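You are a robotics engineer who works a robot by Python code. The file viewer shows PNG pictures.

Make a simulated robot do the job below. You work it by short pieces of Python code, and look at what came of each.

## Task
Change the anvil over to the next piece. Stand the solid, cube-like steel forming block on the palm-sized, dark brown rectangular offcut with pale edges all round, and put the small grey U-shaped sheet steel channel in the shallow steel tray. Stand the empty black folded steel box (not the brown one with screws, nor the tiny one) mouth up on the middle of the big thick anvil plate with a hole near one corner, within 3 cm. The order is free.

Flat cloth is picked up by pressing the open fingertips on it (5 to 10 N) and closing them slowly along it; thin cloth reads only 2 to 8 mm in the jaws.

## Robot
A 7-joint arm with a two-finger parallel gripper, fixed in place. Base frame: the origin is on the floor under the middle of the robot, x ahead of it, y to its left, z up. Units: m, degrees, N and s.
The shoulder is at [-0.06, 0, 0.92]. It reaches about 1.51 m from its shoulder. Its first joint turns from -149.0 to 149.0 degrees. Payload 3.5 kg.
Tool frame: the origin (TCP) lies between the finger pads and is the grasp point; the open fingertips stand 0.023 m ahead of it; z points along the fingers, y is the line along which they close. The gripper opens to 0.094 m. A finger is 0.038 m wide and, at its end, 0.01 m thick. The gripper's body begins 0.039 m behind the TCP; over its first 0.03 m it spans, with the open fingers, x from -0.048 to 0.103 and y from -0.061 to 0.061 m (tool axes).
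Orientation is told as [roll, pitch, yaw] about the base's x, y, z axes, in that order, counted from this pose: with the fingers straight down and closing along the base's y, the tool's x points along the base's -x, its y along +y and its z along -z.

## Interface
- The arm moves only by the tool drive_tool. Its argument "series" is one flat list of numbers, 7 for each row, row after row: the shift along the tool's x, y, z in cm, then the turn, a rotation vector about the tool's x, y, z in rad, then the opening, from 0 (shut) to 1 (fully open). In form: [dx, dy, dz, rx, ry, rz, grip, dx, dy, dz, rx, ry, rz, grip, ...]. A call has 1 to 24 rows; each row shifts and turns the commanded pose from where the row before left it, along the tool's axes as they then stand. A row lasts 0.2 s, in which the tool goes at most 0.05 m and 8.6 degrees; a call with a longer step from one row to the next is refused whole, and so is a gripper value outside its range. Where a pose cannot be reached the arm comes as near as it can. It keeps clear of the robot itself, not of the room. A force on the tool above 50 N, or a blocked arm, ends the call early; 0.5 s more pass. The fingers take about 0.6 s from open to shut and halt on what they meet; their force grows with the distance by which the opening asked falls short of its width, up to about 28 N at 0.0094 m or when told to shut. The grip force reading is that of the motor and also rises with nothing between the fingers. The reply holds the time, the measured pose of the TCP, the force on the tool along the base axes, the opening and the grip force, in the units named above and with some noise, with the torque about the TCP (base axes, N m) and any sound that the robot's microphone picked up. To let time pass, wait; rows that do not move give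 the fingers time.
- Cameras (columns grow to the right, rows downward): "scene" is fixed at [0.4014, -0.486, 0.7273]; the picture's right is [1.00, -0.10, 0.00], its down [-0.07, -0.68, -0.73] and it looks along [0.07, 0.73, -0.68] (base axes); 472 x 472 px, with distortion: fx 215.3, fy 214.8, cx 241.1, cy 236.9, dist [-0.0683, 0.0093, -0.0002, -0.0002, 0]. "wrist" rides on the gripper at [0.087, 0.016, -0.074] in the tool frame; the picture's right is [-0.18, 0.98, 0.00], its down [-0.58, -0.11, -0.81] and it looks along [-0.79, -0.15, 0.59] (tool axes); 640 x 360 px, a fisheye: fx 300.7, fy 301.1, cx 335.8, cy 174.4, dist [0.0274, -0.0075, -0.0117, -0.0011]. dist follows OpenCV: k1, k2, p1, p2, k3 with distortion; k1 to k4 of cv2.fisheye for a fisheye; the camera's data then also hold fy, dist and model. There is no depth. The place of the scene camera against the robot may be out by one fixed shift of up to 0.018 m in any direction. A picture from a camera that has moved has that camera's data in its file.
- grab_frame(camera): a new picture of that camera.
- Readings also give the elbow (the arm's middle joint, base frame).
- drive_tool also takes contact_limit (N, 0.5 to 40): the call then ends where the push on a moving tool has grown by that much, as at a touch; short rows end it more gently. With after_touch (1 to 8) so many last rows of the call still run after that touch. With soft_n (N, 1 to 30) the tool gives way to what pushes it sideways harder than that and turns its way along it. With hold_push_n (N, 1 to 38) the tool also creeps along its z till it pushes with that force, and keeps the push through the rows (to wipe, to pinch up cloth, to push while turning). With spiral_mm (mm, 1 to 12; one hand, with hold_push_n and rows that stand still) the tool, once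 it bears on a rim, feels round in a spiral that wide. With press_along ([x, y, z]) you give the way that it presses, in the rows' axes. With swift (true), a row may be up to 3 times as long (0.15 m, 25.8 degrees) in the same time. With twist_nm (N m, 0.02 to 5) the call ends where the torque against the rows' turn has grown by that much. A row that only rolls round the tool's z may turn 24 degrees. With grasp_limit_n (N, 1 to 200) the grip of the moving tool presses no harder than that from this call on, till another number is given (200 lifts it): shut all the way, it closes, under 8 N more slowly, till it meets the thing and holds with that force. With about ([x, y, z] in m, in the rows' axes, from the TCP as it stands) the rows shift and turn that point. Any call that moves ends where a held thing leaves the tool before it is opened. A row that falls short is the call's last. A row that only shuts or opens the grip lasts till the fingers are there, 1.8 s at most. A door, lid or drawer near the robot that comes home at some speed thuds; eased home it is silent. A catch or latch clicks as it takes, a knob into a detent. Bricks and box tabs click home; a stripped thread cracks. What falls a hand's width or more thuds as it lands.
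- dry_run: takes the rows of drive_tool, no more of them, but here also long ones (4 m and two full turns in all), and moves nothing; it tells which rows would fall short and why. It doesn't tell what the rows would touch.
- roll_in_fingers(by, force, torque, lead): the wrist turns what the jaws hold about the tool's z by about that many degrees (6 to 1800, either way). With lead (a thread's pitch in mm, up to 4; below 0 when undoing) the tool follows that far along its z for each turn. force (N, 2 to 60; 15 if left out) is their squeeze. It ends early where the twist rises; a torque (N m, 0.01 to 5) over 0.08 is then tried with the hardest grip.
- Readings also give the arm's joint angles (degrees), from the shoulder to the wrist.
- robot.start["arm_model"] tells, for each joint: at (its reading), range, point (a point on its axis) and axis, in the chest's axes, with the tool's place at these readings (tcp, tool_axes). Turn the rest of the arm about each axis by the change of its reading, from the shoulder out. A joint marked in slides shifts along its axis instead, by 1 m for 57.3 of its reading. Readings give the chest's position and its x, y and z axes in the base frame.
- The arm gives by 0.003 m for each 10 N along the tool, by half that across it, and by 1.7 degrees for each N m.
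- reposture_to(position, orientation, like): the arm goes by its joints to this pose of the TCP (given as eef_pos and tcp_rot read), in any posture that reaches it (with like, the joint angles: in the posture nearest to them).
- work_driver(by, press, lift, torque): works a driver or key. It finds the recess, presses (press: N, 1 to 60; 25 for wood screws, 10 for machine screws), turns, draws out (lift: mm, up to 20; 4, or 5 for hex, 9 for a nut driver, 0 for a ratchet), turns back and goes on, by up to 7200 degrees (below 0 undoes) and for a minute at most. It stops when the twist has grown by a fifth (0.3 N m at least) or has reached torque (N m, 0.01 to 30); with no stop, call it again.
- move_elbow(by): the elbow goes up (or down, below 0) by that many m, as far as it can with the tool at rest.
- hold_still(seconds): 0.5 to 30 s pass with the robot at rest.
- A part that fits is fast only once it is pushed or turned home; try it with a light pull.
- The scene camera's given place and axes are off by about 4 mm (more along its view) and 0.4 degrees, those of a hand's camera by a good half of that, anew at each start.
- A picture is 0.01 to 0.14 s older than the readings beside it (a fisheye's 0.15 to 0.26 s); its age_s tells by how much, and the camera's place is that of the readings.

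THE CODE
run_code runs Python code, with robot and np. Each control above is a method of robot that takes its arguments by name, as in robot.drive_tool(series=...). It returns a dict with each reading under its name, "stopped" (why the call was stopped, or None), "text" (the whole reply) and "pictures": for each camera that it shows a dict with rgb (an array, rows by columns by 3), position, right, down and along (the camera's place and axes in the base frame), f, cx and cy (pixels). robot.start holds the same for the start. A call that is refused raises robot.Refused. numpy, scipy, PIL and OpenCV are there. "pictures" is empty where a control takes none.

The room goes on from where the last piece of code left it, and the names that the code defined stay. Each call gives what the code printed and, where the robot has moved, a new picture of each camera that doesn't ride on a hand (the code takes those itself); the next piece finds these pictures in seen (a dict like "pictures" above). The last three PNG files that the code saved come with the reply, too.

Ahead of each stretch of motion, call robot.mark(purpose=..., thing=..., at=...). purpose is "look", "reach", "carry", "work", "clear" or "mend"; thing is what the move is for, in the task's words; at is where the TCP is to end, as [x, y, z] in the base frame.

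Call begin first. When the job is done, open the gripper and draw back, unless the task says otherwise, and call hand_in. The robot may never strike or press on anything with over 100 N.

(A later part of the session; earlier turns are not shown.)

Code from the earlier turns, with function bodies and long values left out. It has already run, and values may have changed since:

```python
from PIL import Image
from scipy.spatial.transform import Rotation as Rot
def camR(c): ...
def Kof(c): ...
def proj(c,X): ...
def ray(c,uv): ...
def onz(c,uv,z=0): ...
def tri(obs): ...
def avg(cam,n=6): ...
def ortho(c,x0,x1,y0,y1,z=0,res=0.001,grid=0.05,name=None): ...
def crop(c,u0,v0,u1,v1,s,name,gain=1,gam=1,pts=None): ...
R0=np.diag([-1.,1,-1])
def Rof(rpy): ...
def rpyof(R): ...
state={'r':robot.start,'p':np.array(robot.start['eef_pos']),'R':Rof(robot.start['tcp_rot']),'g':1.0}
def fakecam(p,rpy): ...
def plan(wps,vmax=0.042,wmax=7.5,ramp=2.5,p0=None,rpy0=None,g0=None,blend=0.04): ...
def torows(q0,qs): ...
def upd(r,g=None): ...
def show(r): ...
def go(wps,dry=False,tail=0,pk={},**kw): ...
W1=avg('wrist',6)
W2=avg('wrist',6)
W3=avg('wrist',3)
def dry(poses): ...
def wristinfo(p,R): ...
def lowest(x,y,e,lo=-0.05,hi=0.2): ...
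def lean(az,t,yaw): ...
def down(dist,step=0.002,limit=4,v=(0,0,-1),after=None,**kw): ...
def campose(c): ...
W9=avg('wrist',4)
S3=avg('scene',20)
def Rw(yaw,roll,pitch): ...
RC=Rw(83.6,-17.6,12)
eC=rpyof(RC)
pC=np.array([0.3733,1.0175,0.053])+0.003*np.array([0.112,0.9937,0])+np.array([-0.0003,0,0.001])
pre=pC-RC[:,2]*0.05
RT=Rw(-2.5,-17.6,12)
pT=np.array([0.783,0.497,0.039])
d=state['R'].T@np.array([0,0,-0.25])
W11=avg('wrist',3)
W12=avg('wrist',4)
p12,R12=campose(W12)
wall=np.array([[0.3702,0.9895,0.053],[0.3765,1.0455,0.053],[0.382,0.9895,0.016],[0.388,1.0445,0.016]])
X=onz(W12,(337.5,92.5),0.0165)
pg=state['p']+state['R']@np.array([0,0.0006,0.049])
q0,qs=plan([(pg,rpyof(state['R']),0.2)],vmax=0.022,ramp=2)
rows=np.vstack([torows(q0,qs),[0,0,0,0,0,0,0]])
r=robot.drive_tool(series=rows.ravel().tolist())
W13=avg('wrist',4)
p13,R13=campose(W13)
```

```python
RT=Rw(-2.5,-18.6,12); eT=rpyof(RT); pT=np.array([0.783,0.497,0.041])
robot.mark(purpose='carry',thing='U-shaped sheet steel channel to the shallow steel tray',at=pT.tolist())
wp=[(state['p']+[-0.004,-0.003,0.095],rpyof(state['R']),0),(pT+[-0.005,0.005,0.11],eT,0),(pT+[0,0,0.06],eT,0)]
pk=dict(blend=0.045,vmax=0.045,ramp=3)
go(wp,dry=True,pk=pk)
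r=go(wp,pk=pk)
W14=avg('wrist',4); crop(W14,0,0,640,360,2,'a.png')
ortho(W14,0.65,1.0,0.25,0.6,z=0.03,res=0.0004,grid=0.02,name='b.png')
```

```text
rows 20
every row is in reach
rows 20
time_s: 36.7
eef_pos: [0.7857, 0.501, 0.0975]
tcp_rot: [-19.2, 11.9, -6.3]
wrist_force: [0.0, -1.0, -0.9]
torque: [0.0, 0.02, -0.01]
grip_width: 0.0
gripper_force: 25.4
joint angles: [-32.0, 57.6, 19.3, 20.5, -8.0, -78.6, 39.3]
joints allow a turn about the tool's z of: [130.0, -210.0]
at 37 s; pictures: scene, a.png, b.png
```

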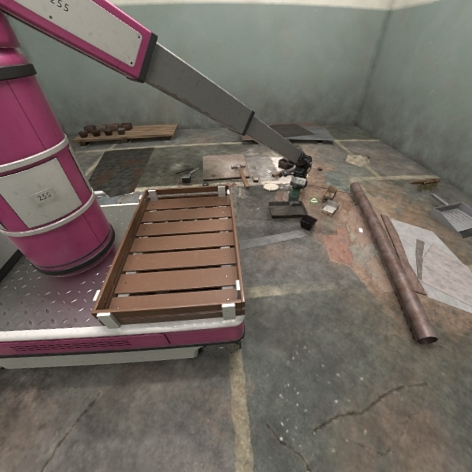

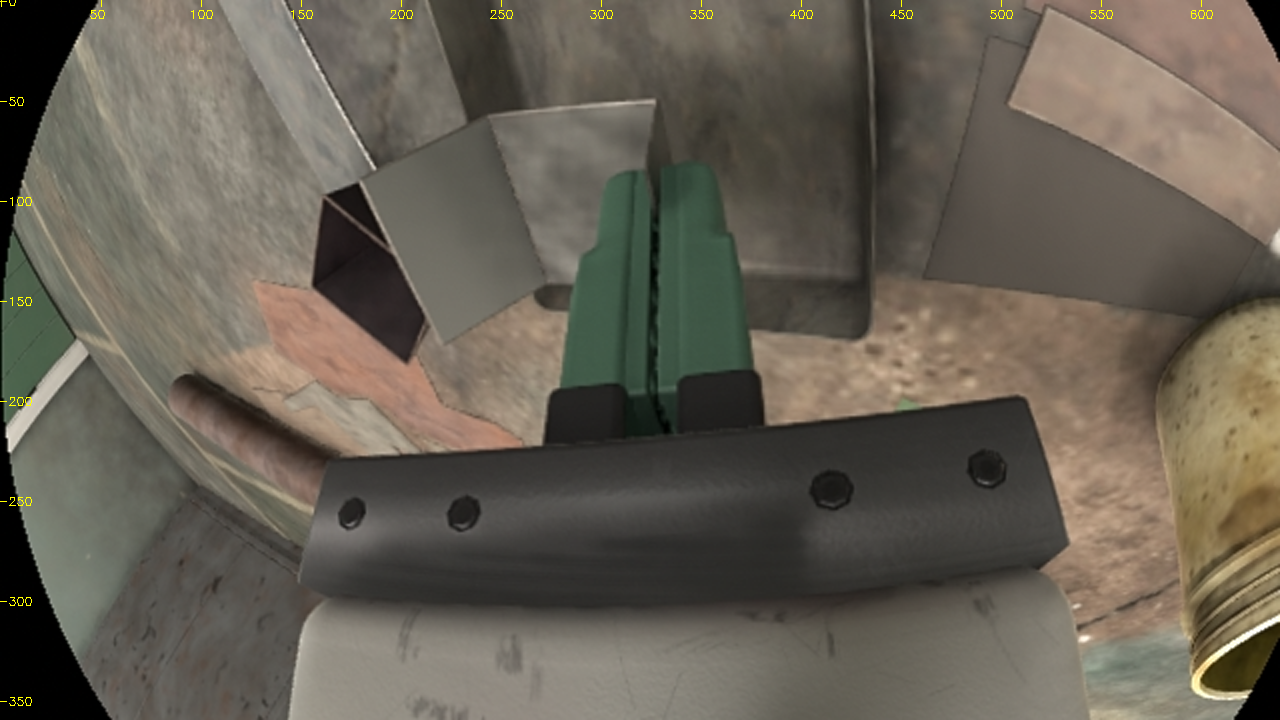

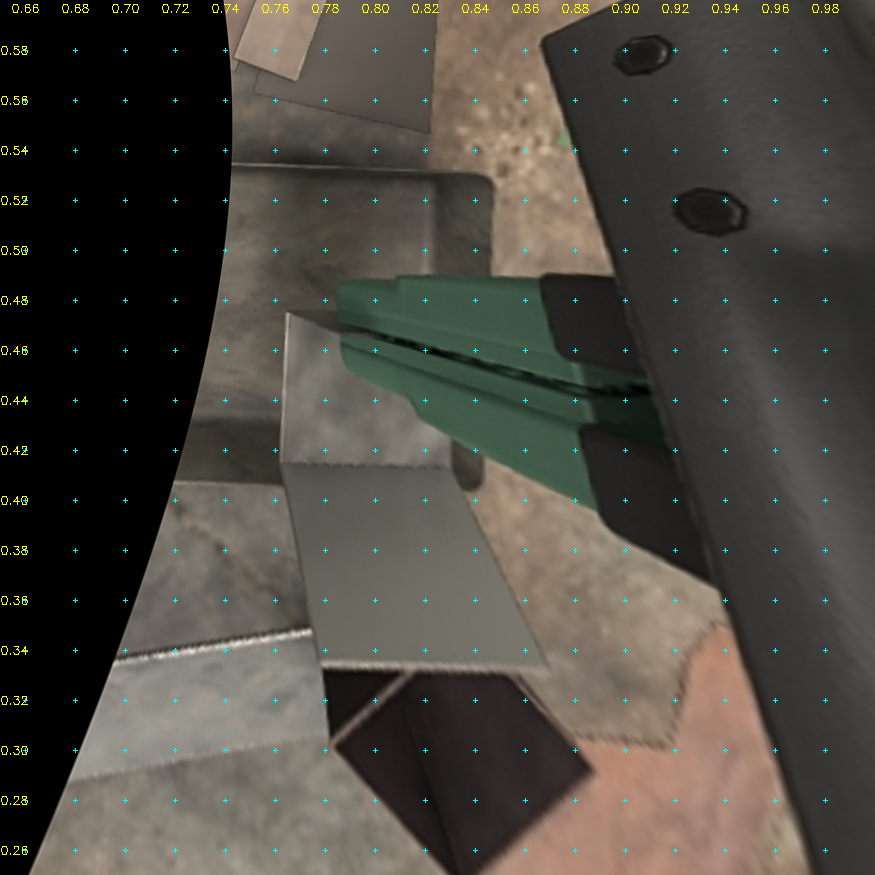

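```python
def sync(c):
    p,R=campose(c); state['p']=p; state['R']=R
sync(W14); print(state['p'],rpyof(state['R']))
RT=Rw(-2.5,-20,12); eT=rpyof(RT); pT=np.array([0.783,0.499,0.0415])
r=go([(pT+[0,0,0.007],eT,0)],pk=dict(vmax=0.022,ramp=2))
r=down(0.016,step=0.002,limit=3)
W15=avg('wrist',4); crop(W15,0,0,640,360,2,'a.png')
crop(W14,140,80,230,190,8,'b.png',gam=0.5)
```

```text
[0.7841 0.5008 0.0974] [-19.0912  11.9281  -6.0831]
rows 4
time_s: 38.0
eef_pos: [0.7842, 0.4989, 0.0508]
tcp_rot: [-20.3, 11.2, -6.5]
wrist_force: [1.1, -0.2, -0.6]
torque: [0.02, 0.01, -0.01]
grip_width: 0.0
gripper_force: 25.4
joint angles: [-32.1, 55.8, 20.0, 21.3, -9.2, -77.2, 40.3]
joints allow a turn about the tool's z of: [130.0, -210.0]
time_s: 39.5
eef_pos: [0.7849, 0.4997, 0.0428]
tcp_rot: [-20.2, 11.2, -6.5]
wrist_force: [-0.8, 0.0, 1.2]
torque: [-0.02, -0.02, 0.0]
grip_width: 0.0
gripper_force: 25.6
joint angles: [-32.2, 55.5, 20.2, 21.4, -9.2, -76.9, 40.5]
joints allow a turn about the tool's z of: [130.0, -210.0]
stopped in row 5: the force on the tool changed by as much as was asked; the commanded pose now lies on the row's line, as far along as the tool got
at 39 s; pictures: scene, a.png, b.png
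```

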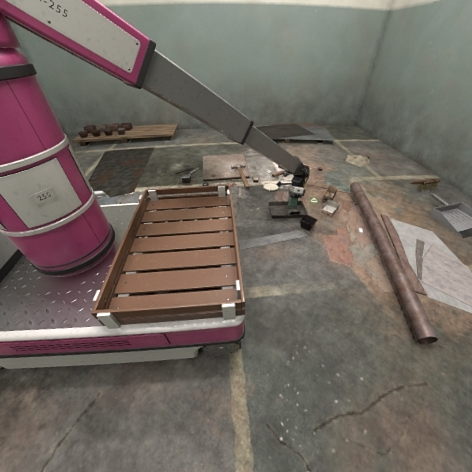

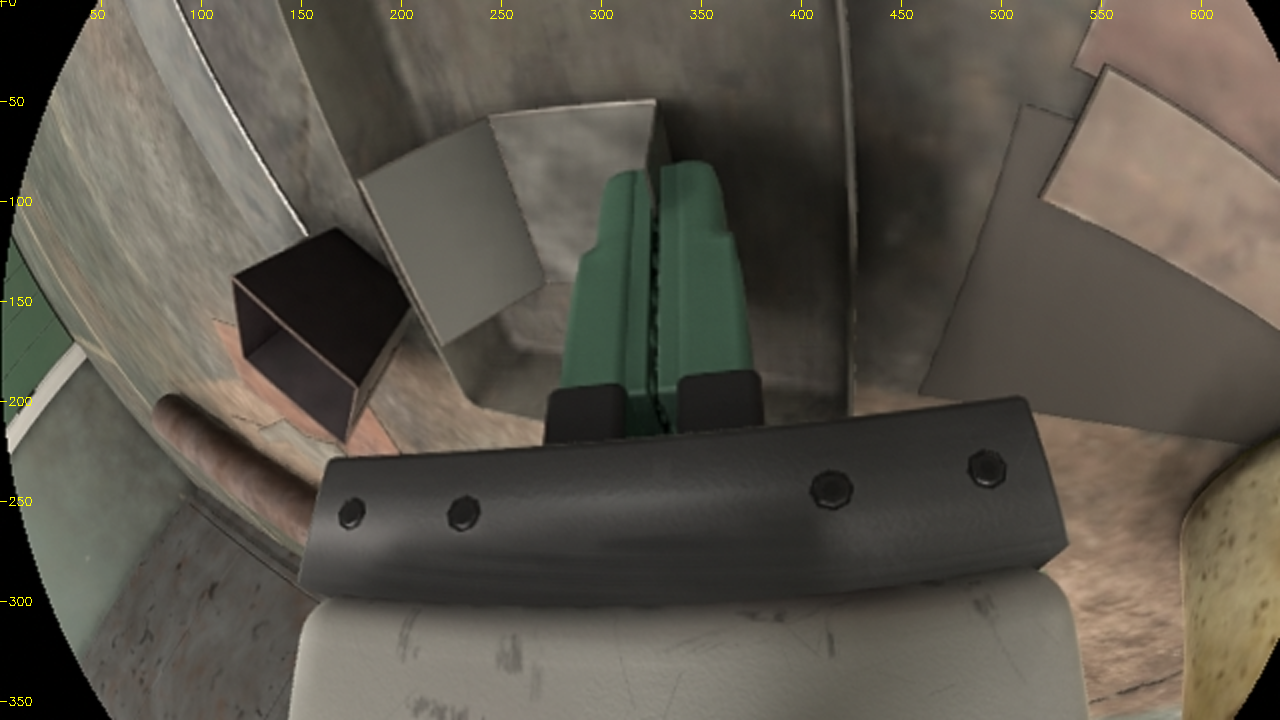

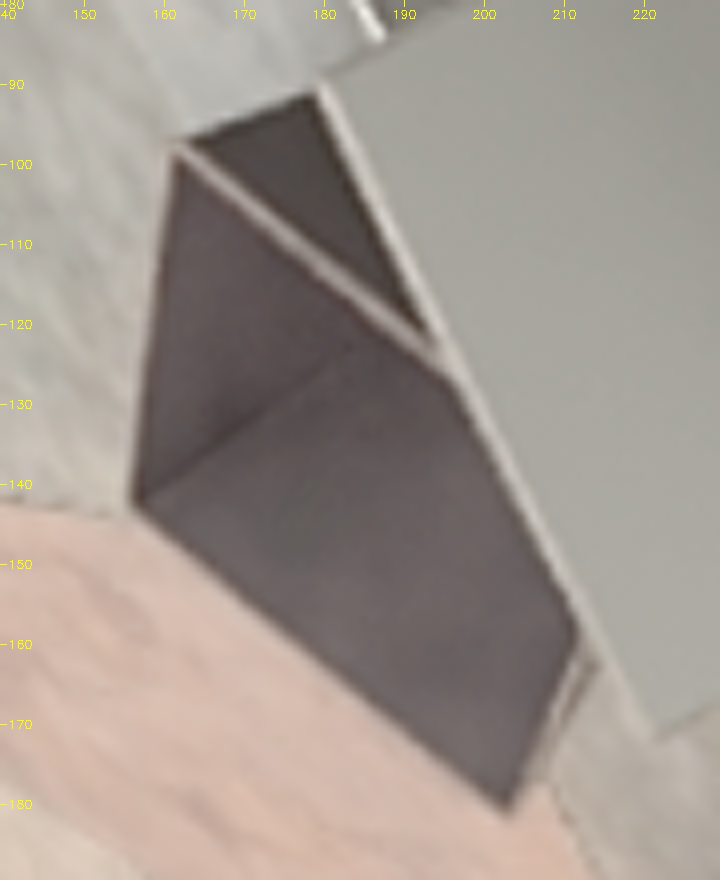

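```python
crop(W15,105,105,220,230,7,'b.png',gam=0.5)
S3c=dict(S3); S3c['position']=S3['position']-[0.004,0.002,0]
for o in [[(W14,(161,97.5)),(W15,(116,138.5)),(S3c,(299.5,219.5))],[(W14,(155.5,143)),(W15,(121.5,179)),(S3c,(311.8,225.3))],[(W14,(203.5,182)),(W15,(172.5,221.5)),(S3c,(317,219))],[(W15,(178,193.5)),(S3c,(305.5,214.5))]]:
    print(tri(o))
print(onz(W15,[(168.5,113),(205.5,151)],0))
for z in (0.048,0.05,0.052): print(z,np.round(onz(W14,[(161,97.5),(155.5,143),(203.5,182)],z)[:,:2],4).tolist(),np.round(onz(W15,[(116,138.5),(121.5,179),(172.5,221.5),(178,193.5)],z)[:,:2],4).tolist())
a=ortho(W2,0.2,0.65,0.82,1.38,z=0.016,res=0.0008,grid=0.05);b=ortho(W3,0.2,0.65,0.82,1.38,z=0.016,res=0.0008,grid=0.05)
S4=avg('scene',16); S4['position']=S4['position']-[0.004,0.002,0]
c=ortho(S4,0.2,0.65,0.82,1.38,z=0.016,res=0.0008,grid=0.05)
Image.fromarray(np.hstack([a,b,c])).save('a.png')
```

```text
(array([0.7754, 0.3327, 0.0493]), [array([0.1, 2. ]), array([-0. ,  0.2]), array([-0.3,  0.1])])
(array([0.822 , 0.281 , 0.0497]), [array([-0.3,  1.9]), array([0.4, 0.3]), array([-0.4,  0.2])])
(array([0.8662, 0.3264, 0.0502]), [array([-0.,  1.]), array([0. , 0.9]), array([-0.3,  0.2])])
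(array([0.8225, 0.3731, 0.0484]), [array([-0.1, -0.5]), array([ 0.1, -0. ])])
[[0.7873 0.3334 0.    ]
 [0.8254 0.3558 0.    ]]
0.048 [[0.7742, 0.3318], [0.821, 0.2804], [0.8673, 0.3236]] [[0.7763, 0.329], [0.8241, 0.2743], [0.8689, 0.3214], [0.8237, 0.3717]]
0.05 [[0.7734, 0.3351], [0.8194, 0.2845], [0.865, 0.3271]] [[0.7747, 0.335], [0.8212, 0.2818], [0.8647, 0.3275], [0.8208, 0.3765]]
0.052 [[0.7725, 0.3384], [0.8178, 0.2887], [0.8627, 0.3305]] [[0.773, 0.3409], [0.8182, 0.2892], [0.8606, 0.3337], [0.8179, 0.3813]]
at 39 s; pictures: b.png, a.png
```

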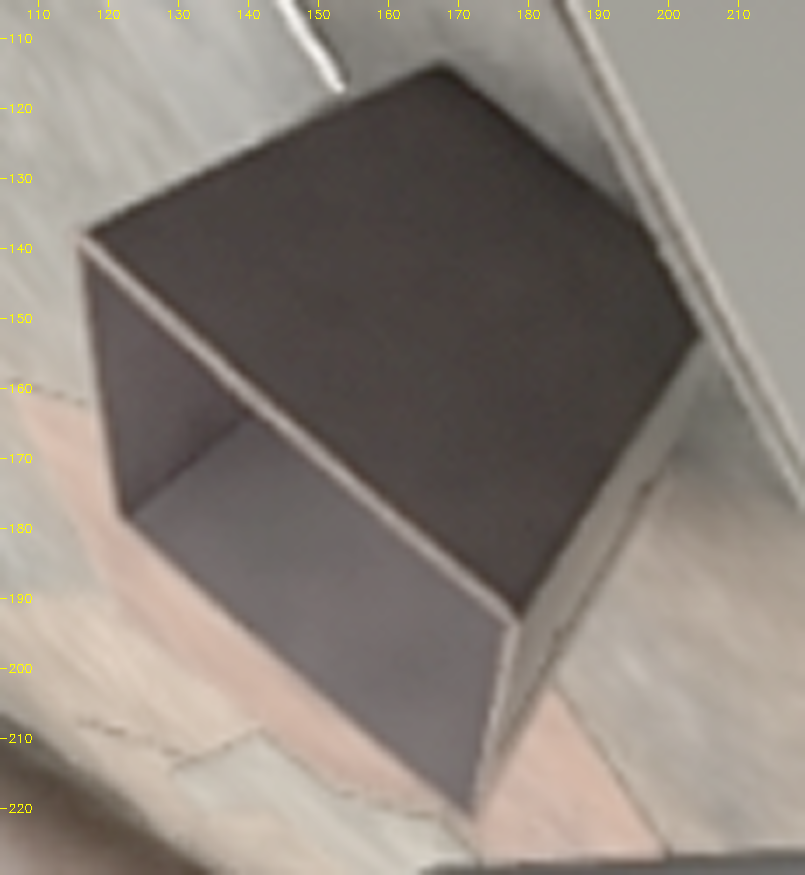

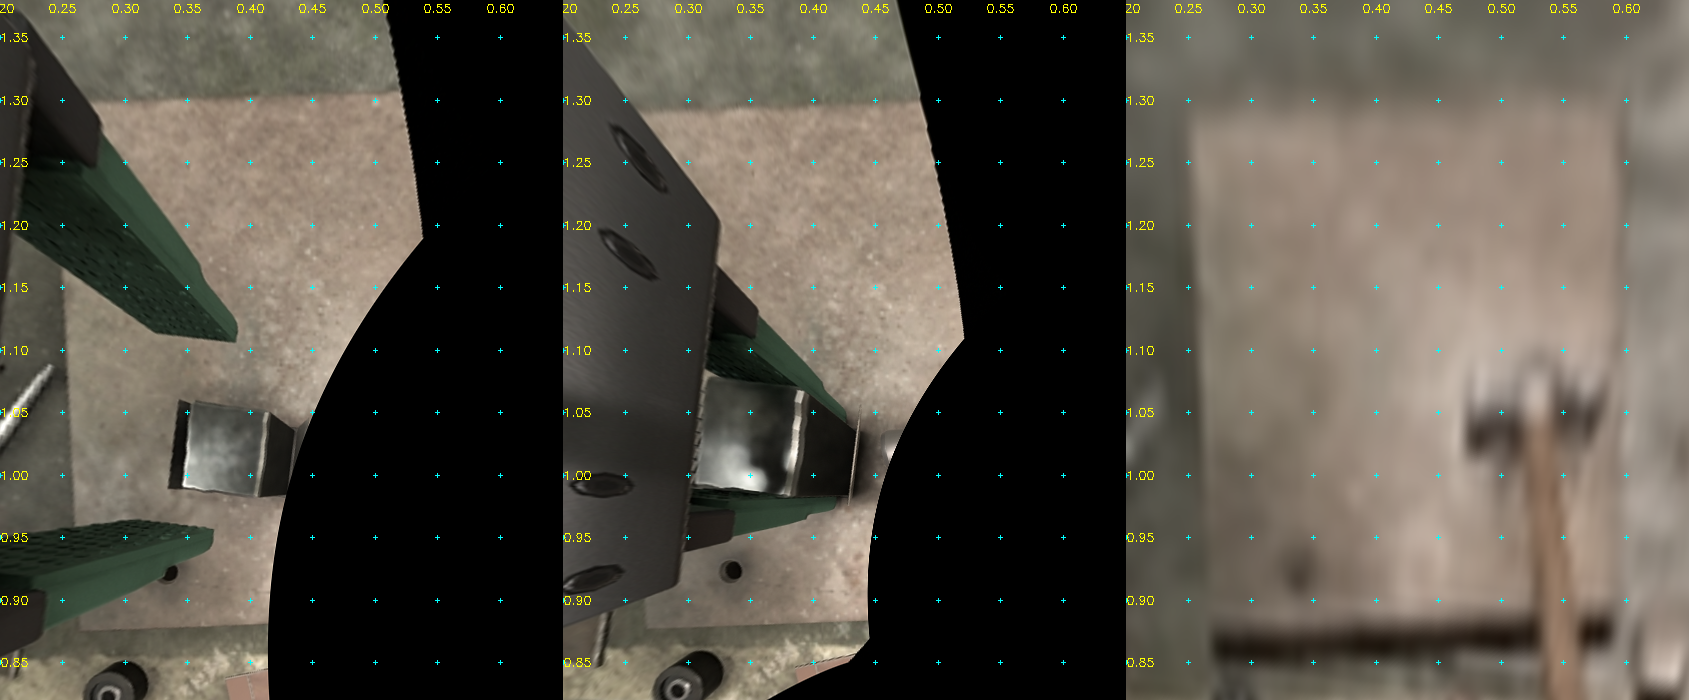

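```python
sync(W15)
BX=np.array([0.8209,0.3295]); AN=np.array([0.421,1.090])
def uv(a): return np.array([np.cos(np.radians(a)),np.sin(np.radians(a))])
up=state['p']-state['R'][:,2]*0.07
for t in (22,26,30):
  for z in (0.047,0.051):
    pB=np.r_[BX+0.002*uv(43),z]; eB=(0,t,43); pA=np.r_[AN+0.002*uv(-88),z+0.016-0.003]; eA=(0,t,-88)
    print(t,z,np.round(wristinfo(pB,Rof(eB)),3),np.round(wristinfo(pA,Rof(eA)),3),
      dry([(up,rpyof(state['R'])),(pB-Rof(eB)[:,2]*0.06,eB),(pB,eB),(pB+[0,0,0.1],eB),((pA+pB)/2+[0,0,0.11],(0,t,-22)),(pA+[0,0,0.1],eA),(pA,eA)])[:160])
```

```text
22 0.047 [21.918 54.52   1.231] [64.677 58.202  1.332] would fall short: row 3 (row 3: the arm would meet the robot's body; short by 0.004 m and 0.0 degrees; another posture of the arm reaches the last pose)
22 0.051 [21.918 54.672  1.229] [64.677 58.349  1.33 ] every row is in reach
26 0.047 [22.141 54.611  1.243] [64.42  57.801  1.326] every row is in reach
26 0.051 [22.141 54.762  1.24 ] [64.42  57.948  1.324] every row is in reach
30 0.047 [22.352 54.664  1.254] [64.167 57.378  1.321] every row is in reach
30 0.051 [22.352 54.813  1.252] [64.167 57.524  1.319] every row is in reach
at 39 s; pictures: scene
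```

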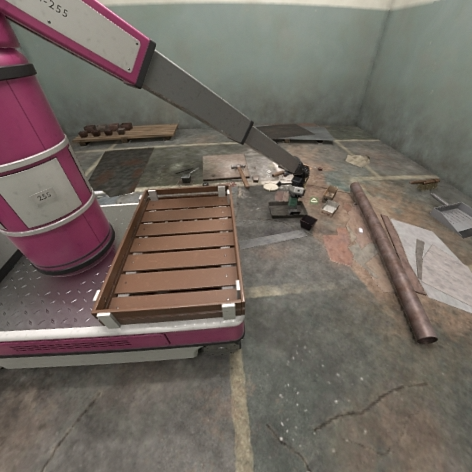

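```python
eB=(0,27,43); pB=np.r_[BX+0.003*uv(43),0.053]; preB=pB-Rof(eB)[:,2]*0.062
up=state['p']-state['R'][:,2]*0.075
robot.mark(purpose='clear',thing='channel in the shallow steel tray',at=up.tolist())
r=robot.drive_tool(series=[0,0,0,0,0,0,0.18]); state['g']=0.18; show(r)
robot.mark(purpose='reach',thing='empty black folded steel box',at=pB.tolist())
wp=[(up,rpyof(state['R']),0.18),(preB,eB,0.97)]
pk=dict(blend=0.033,vmax=0.035)
go(wp,dry=True,pk=pk); r=go(wp,pk=pk)
W16=avg('wrist',4); crop(W16,0,0,640,360,2,'a.png'); sync(W16); print(state['p'],rpyof(state['R']))
ortho(W16,0.74,0.90,0.25,0.41,z=0.0497,res=0.0002,grid=0.01,name='b.png')
```

```text
time_s: 40.0
eef_pos: [0.7843, 0.4985, 0.0435]
tcp_rot: [-20.2, 11.2, -6.5]
wrist_force: [-0.5, -0.7, -0.3]
mean force: [0.3, -0.3, 0.77]
torque: [0.02, 0.01, -0.01]
grip_width: 0.0169
gripper_force: 0.0
joint angles: [-32.2, 55.5, 20.2, 21.4, -9.3, -76.9, 40.5]
joints allow a turn about the tool's z of: [130.0, -210.0]
rows 12
every row is in reach
rows 12
time_s: 42.8
eef_pos: [0.8423, 0.351, 0.1094]
tcp_rot: [-0.2, 26.9, 42.6]
wrist_force: [0.0, 1.1, 0.7]
torque: [0.01, 0.0, -0.03]
grip_width: 0.0888
gripper_force: 0.1
joint angles: [-22.8, 57.8, 19.2, 20.3, -9.1, -83.3, -16.7]
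joints allow a turn about the tool's z of: [180.0, -150.0]
[0.8423 0.351  0.1094] [-0.2134 26.9733 42.8313]
at 43 s; pictures: scene, a.png, b.png
```

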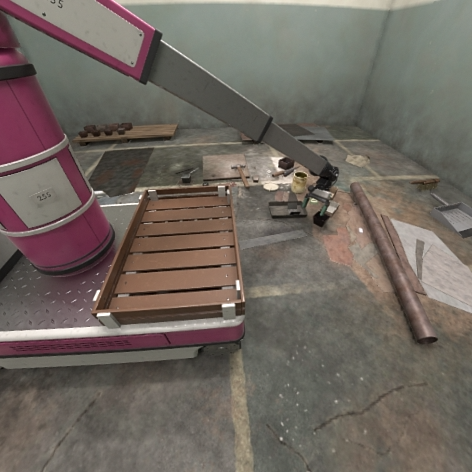

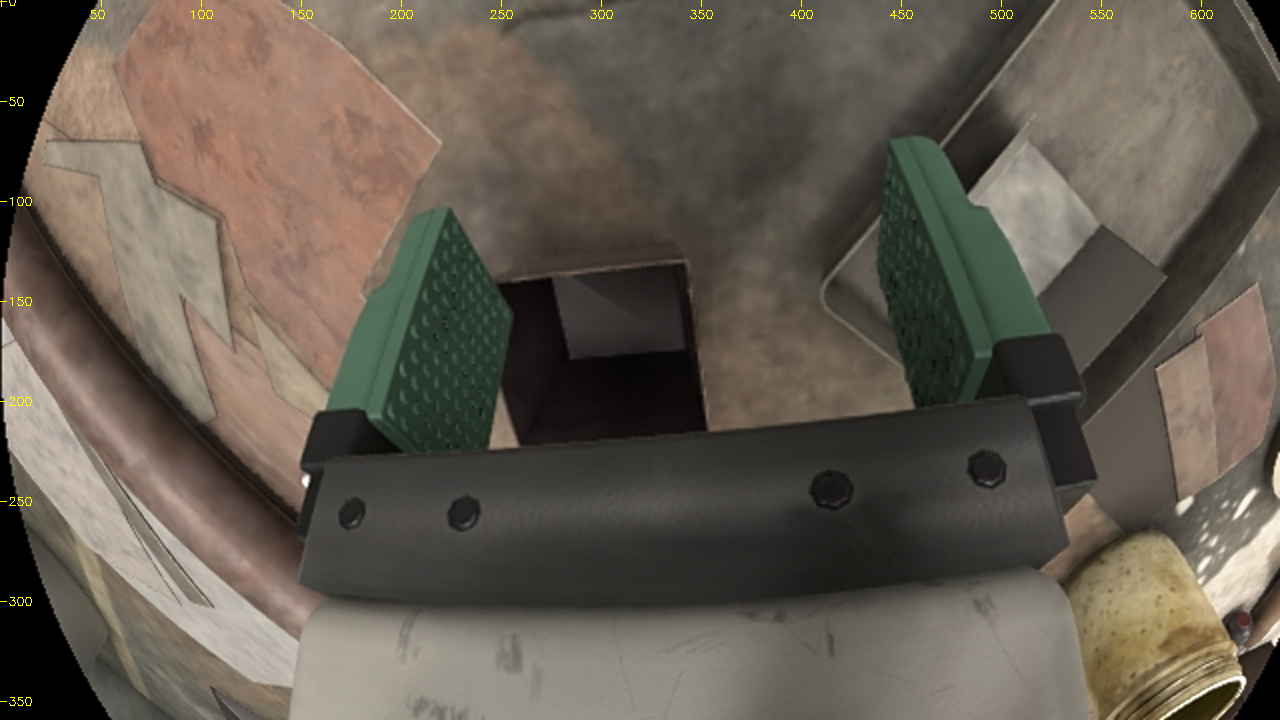

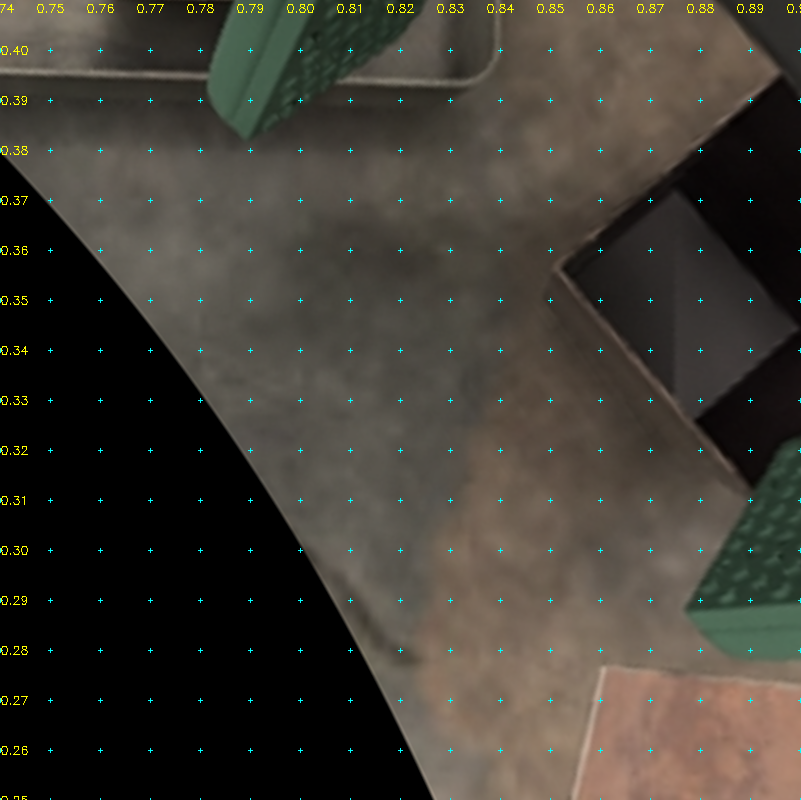

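```python
S5=avg('scene',16); S5['position']=S5['position']-[0.004,0.002,0]
a=crop(S4,170,140,380,250,6,'a.png',gam=0.8); b=crop(S5,170,140,380,250,6,'a.png',gam=0.8); Image.fromarray(np.vstack([a,b])).save('a.png')
W17=avg('wrist',6); print(np.abs(W17['rgb'].astype(int)-W16['rgb']).mean())
c=dict(W17); c['rgb']=((W17['rgb']/255.)**0.6*255).astype(np.uint8)
ortho(c,0.80,0.98,0.26,0.44,z=0.0497,res=0.0002,grid=0.01,name='b.png')
crop(W17,230,110,370,235,7,'c.png',gam=0.5)
```

```text
4.983343460648148
at 43 s; pictures: a.png, b.png, c.png
```

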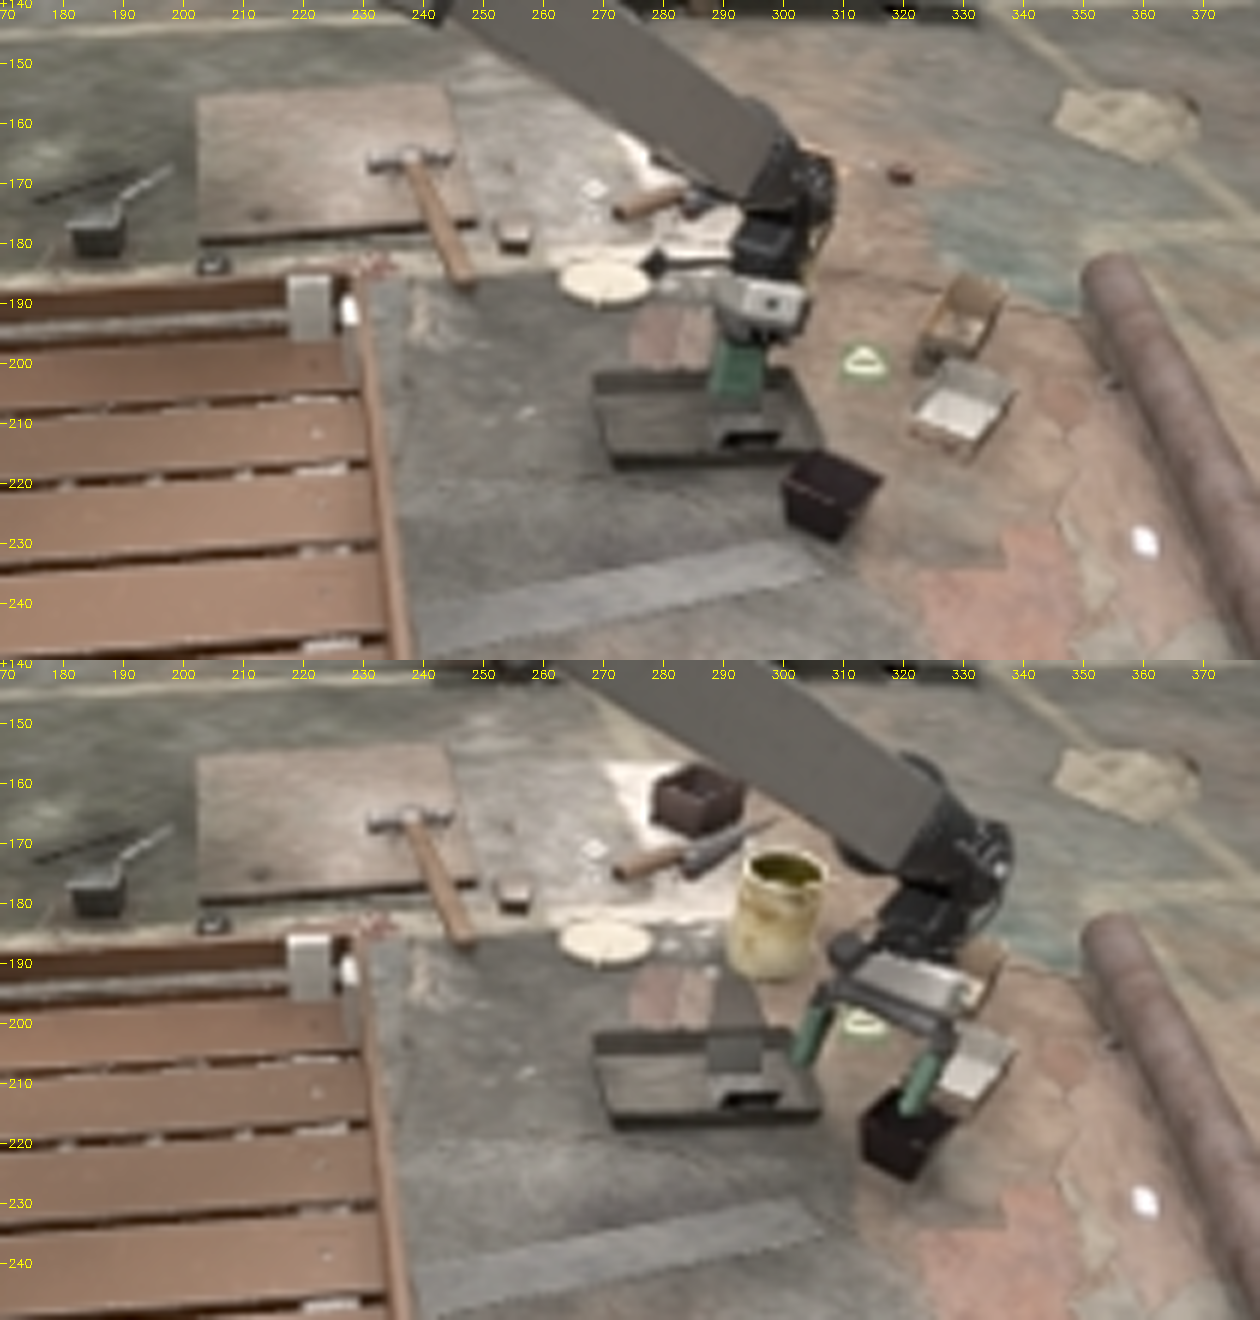

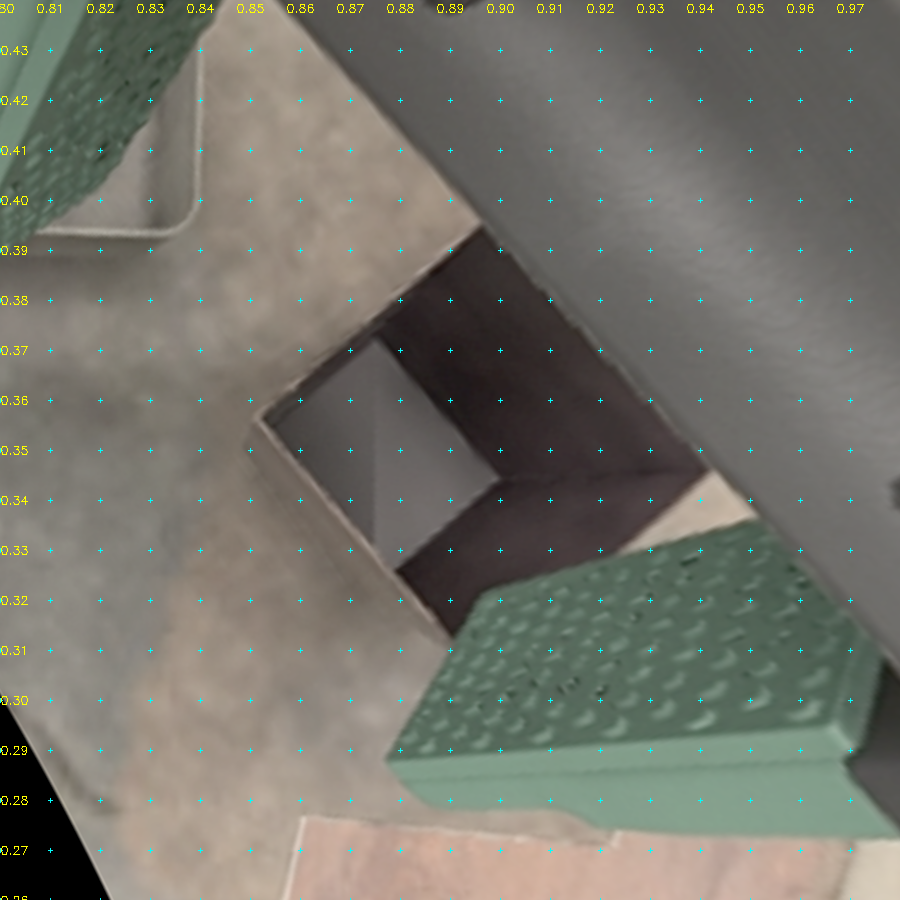

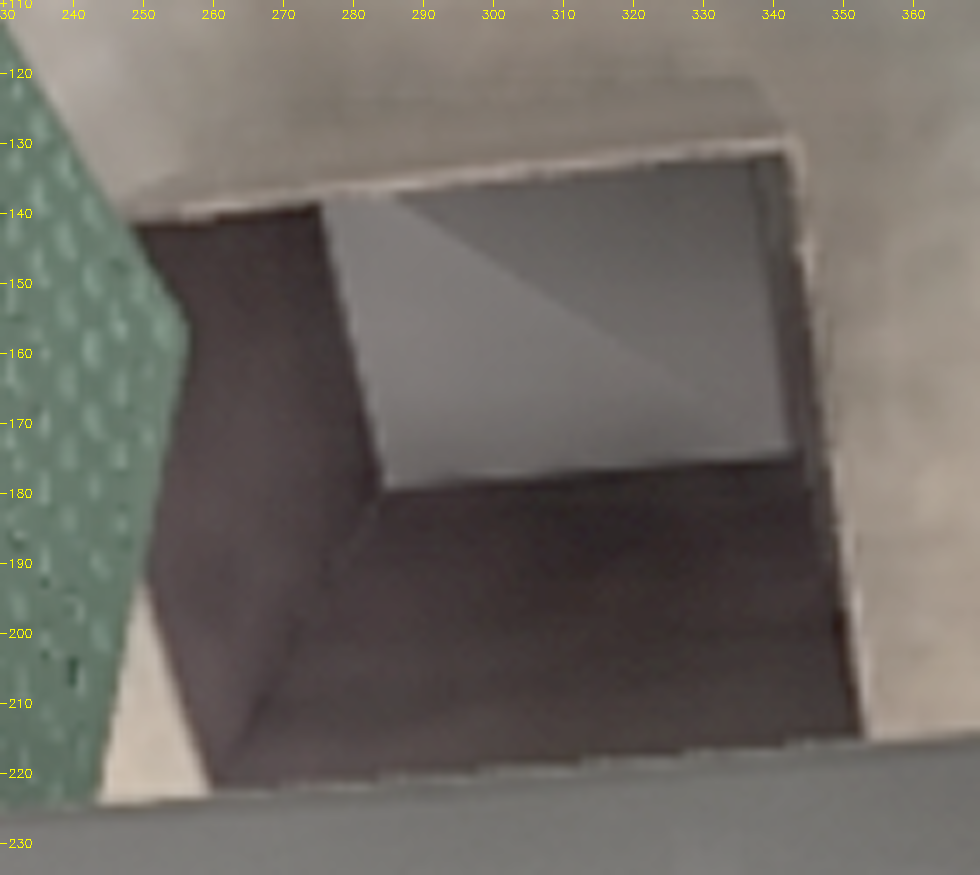

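```python
BX=np.array([0.897,0.3514]); eB=(0,26,40.7); pB=np.r_[BX+0.001*uv(40.7),0.048]
robot.mark(purpose='reach',thing='empty black folded steel box',at=pB.tolist())
wp=[(pB+np.r_[0.006*uv(40.7),0.044],eB,0.97)]
r=go(wp,pk=dict(vmax=0.03,ramp=2))
W18=avg('wrist',4); crop(W18,0,0,640,360,2,'a.png'); sync(W18); print(state['p'],rpyof(state['R']))
c=dict(W18); c['rgb']=((W18['rgb']/255.)**0.6*255).astype(np.uint8)
ortho(c,0.80,0.98,0.26,0.44,z=0.0497,res=0.0002,grid=0.01,name='b.png')
```

```text
rows 4
time_s: 44.0
eef_pos: [0.9029, 0.3533, 0.0927]
tcp_rot: [-0.3, 26.2, 40.1]
wrist_force: [-0.3, -0.3, -0.3]
torque: [0.0, 0.01, -0.05]
grip_width: 0.0888
gripper_force: 0.0
joint angles: [-21.5, 58.5, 20.8, 21.9, -8.3, -83.5, -16.0]
joints allow a turn about the tool's z of: [180.0, -150.0]
[0.9014 0.3528 0.0932] [-0.0347 26.2733 40.3693]
at 44 s; pictures: scene, a.png, b.png
```

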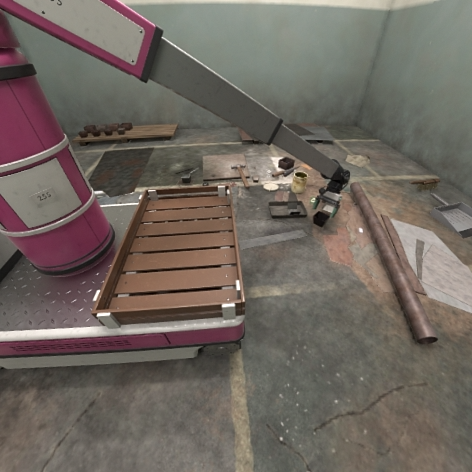

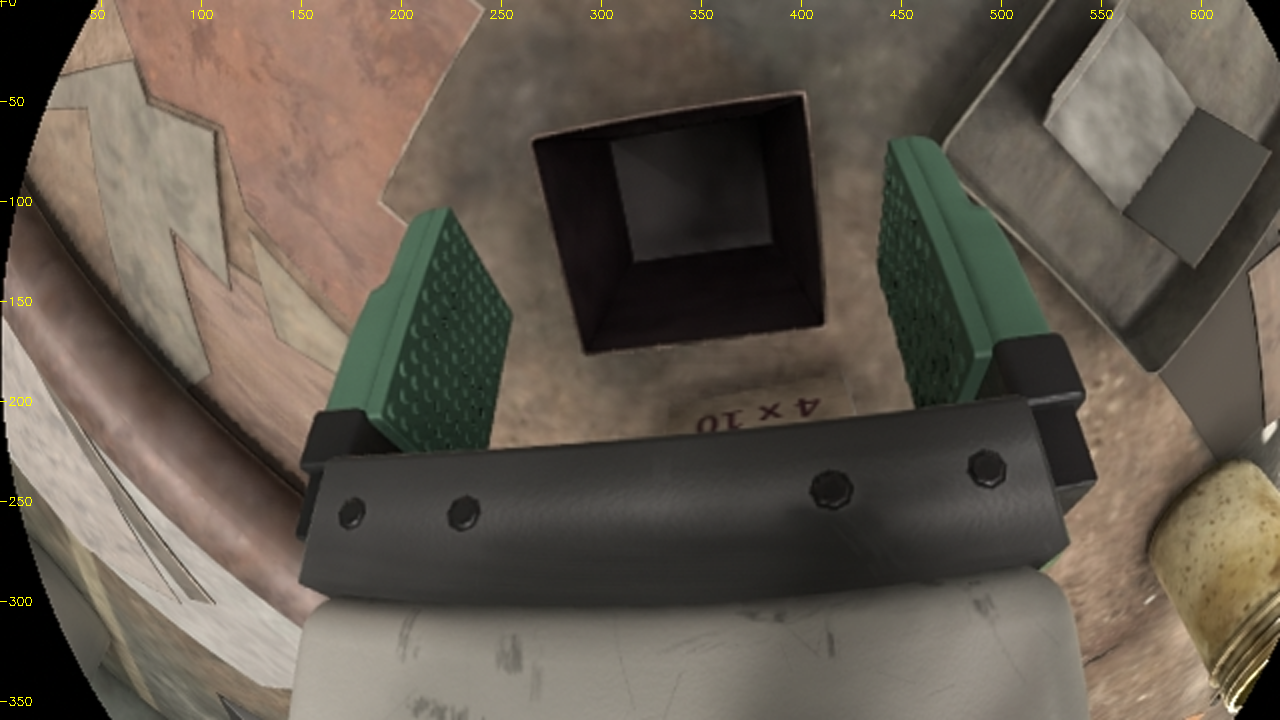

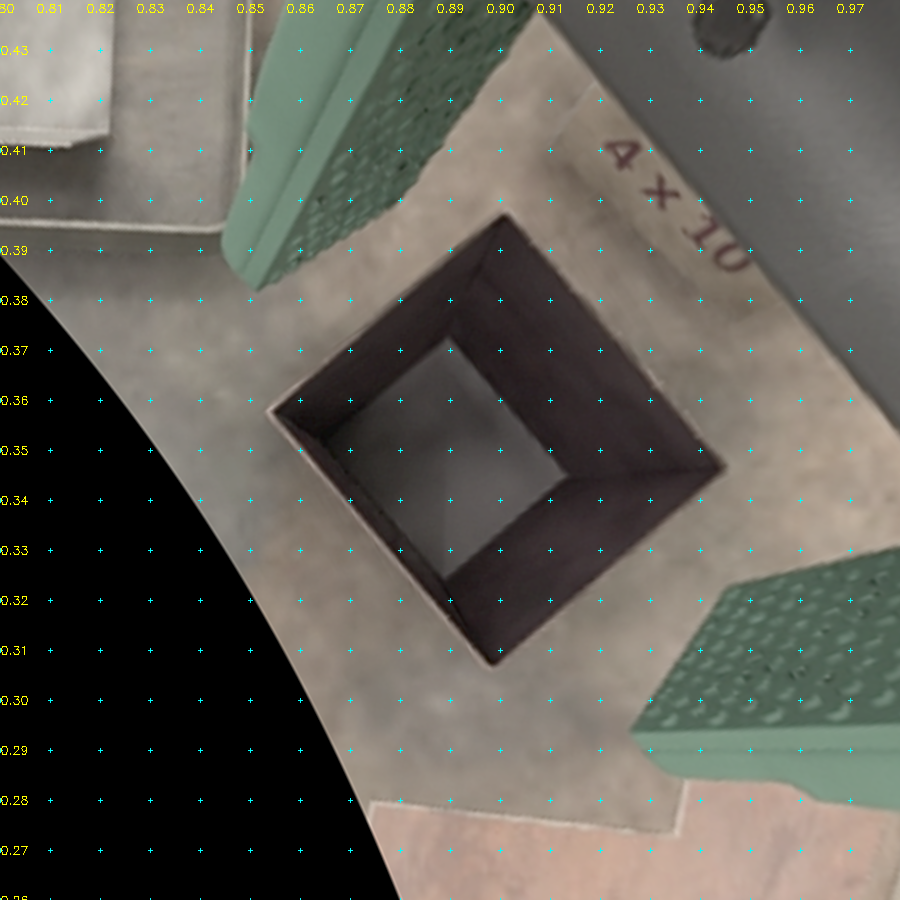

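```python
BX=np.array([0.8995,0.352]); eB=(0,26,40.3); pB=np.r_[BX+0.001*uv(40.3),0.047]
q0,qs=plan([(pB,eB,0.9)],vmax=0.022,ramp=2)
rows=np.vstack([torows(q0,qs),[0,0,0,0,0,0,0]])
print(robot.dry_run(series=rows.ravel().tolist())['text'])
r=robot.drive_tool(series=rows.ravel().tolist(),grasp_limit_n=20); upd(r,0); show(r)
W19=avg('wrist',4); crop(W19,0,0,640,360,2,'a.png'); sync(W19); print(state['p'],rpyof(state['R']))
p19=state['p'].copy()
```

```text
every row is in reach
time_s: 46.5
eef_pos: [0.9012, 0.3553, 0.0461]
tcp_rot: [-0.3, 25.7, 40.2]
wrist_force: [-0.8, -0.5, -0.3]
torque: [0.06, -0.01, 0.01]
grip_width: 0.0694
gripper_force: 16.2
joint angles: [-21.7, 56.8, 21.5, 22.6, -8.2, -81.2, -15.6]
joints allow a turn about the tool's z of: [180.0, -150.0]
[0.8997 0.3544 0.0456] [-0.146  25.718  40.5085]
at 47 s; pictures: scene, a.png
```

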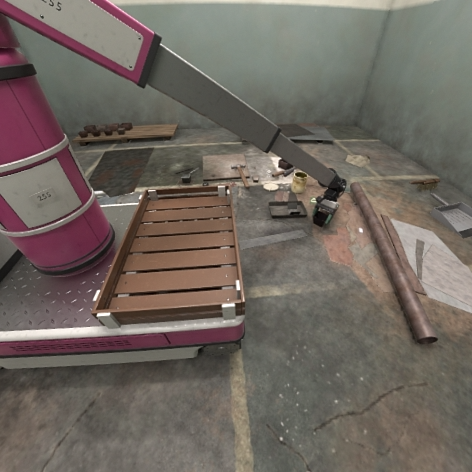

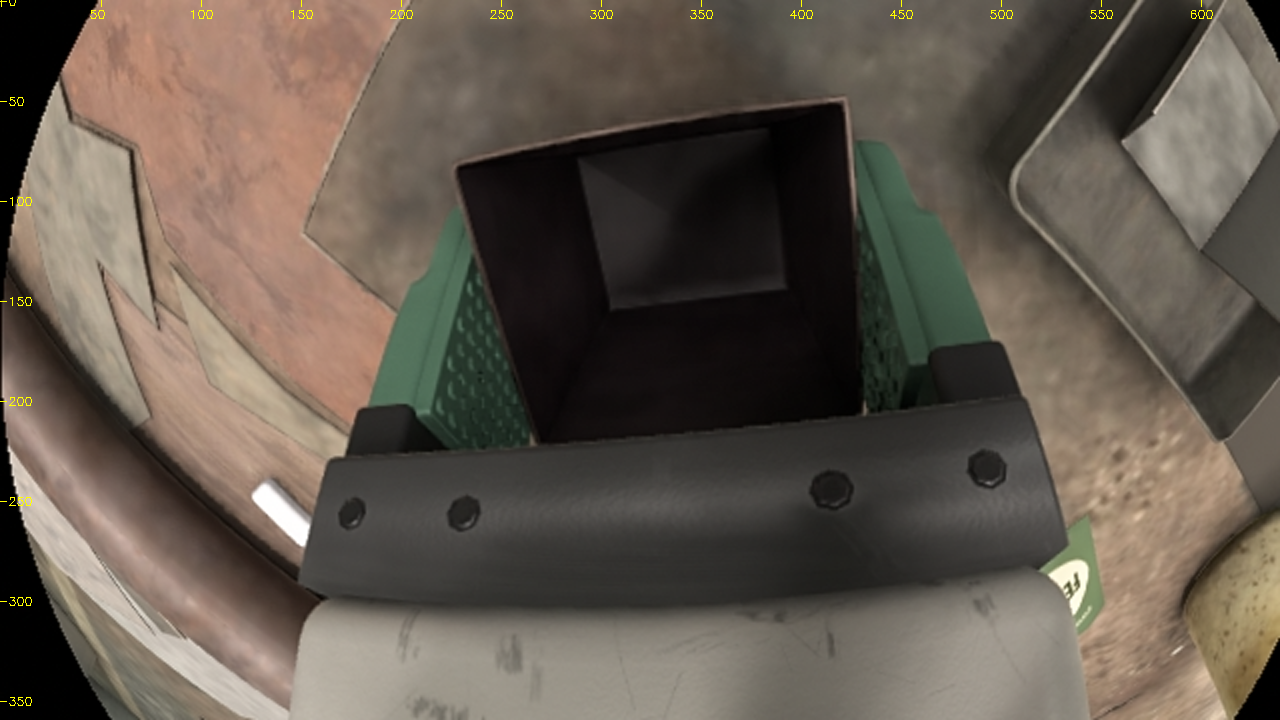

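```python
eA=(-0.1,25.7,-87.5); pA=np.r_[AN+0.002*uv(-87.5),p19[2]+0.016]
robot.mark(purpose='carry',thing='empty black folded steel box to the middle of the anvil plate',at=pA.tolist())
wp=[(state['p']+[0,0,0.105],rpyof(state['R']),0),(pA+[0.005,-0.008,0.085],eA,0),(pA+[0,0,0.04],eA,0)]
pk=dict(blend=0.045,vmax=0.048,ramp=3)
go(wp,dry=True,pk=pk); r=go(wp,pk=pk)
W20=avg('wrist',4); crop(W20,0,0,640,360,2,'a.png'); sync(W20); print(state['p'],rpyof(state['R']))
ortho(W20,0.2,0.65,0.82,1.38,z=0.016,res=0.0007,grid=0.05,name='b.png')
```

```text
rows 24
every row is in reach
rows 24
time_s: 51.8
eef_pos: [0.4272, 1.091, 0.1029]
tcp_rot: [0.0, 25.6, -87.6]
wrist_force: [0.6, 0.4, -0.7]
torque: [-0.05, -0.02, -0.02]
grip_width: 0.0694
gripper_force: 16.6
joint angles: [-64.2, 59.7, 21.5, 22.4, 19.3, -38.3, 138.9]
joints allow a turn about the tool's z of: [30.0, -310.0]
[0.426  1.0912 0.1032] [  0.096   25.6656 -87.3885]
at 52 s; pictures: scene, a.png, b.png
```

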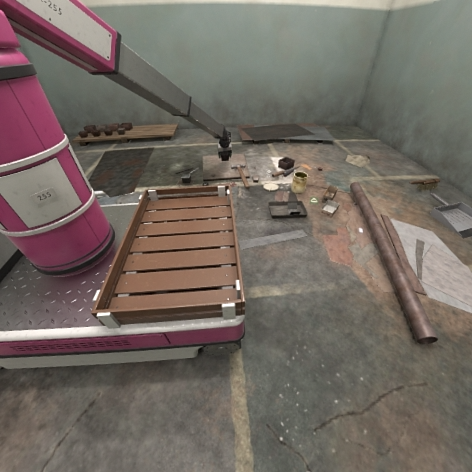

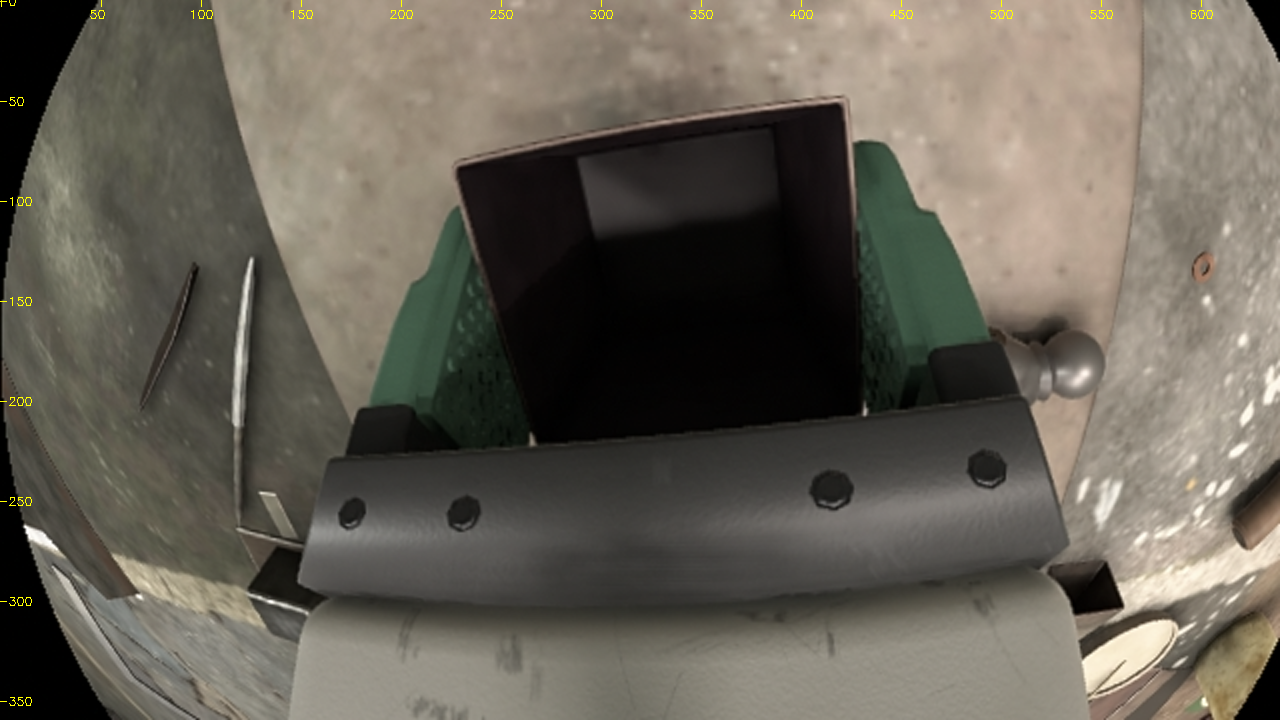

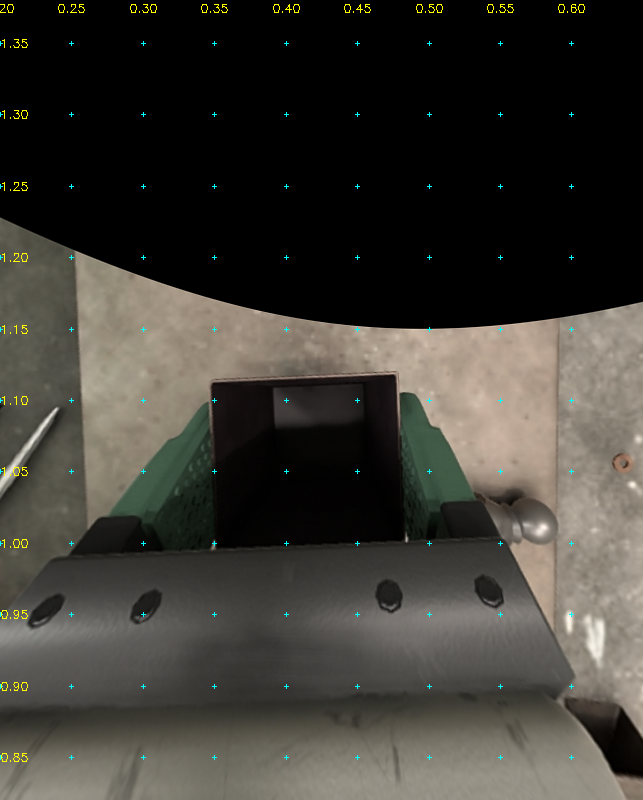

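```python
AN=np.array([0.422,1.090]); pA=np.r_[AN+0.002*uv(-87.5),p19[2]+0.016]
print(dry([(pA-[0,0,0.005],eA)]))
r=go([(pA+[0,0,0.007],eA,0)],pk=dict(vmax=0.02,ramp=2))
r=down(0.016,step=0.002,limit=3)
W21=avg('wrist',4); crop(W21,0,0,640,360,2,'a.png'); sync(W21); print(state['p'],rpyof(state['R']))
```

```text
every row is in reach
rows 4
time_s: 53.0
eef_pos: [0.4238, 1.0873, 0.0679]
tcp_rot: [0.0, 25.6, -87.6]
wrist_force: [-0.4, 0.4, 0.1]
torque: [0.0, -0.01, 0.01]
grip_width: 0.0694
gripper_force: 16.7
joint angles: [-64.4, 58.3, 22.0, 22.8, 19.8, -36.9, 138.3]
joints allow a turn about the tool's z of: [30.0, -310.0]
time_s: 54.5
eef_pos: [0.4229, 1.0865, 0.0612]
tcp_rot: [-0.1, 25.6, -87.6]
wrist_force: [0.2, -0.4, 0.1]
torque: [-0.05, -0.01, 0.0]
grip_width: 0.0694
gripper_force: 16.2
joint angles: [-64.4, 58.1, 22.0, 22.8, 19.9, -36.7, 138.2]
joints allow a turn about the tool's z of: [30.0, -310.0]
stopped in row 5: the force on the tool changed by as much as was asked; the commanded pose now lies on the row's line, as far along as the tool got
[0.4215 1.0869 0.062 ] [  0.038   25.6712 -87.4461]
at 55 s; pictures: scene, a.png
```

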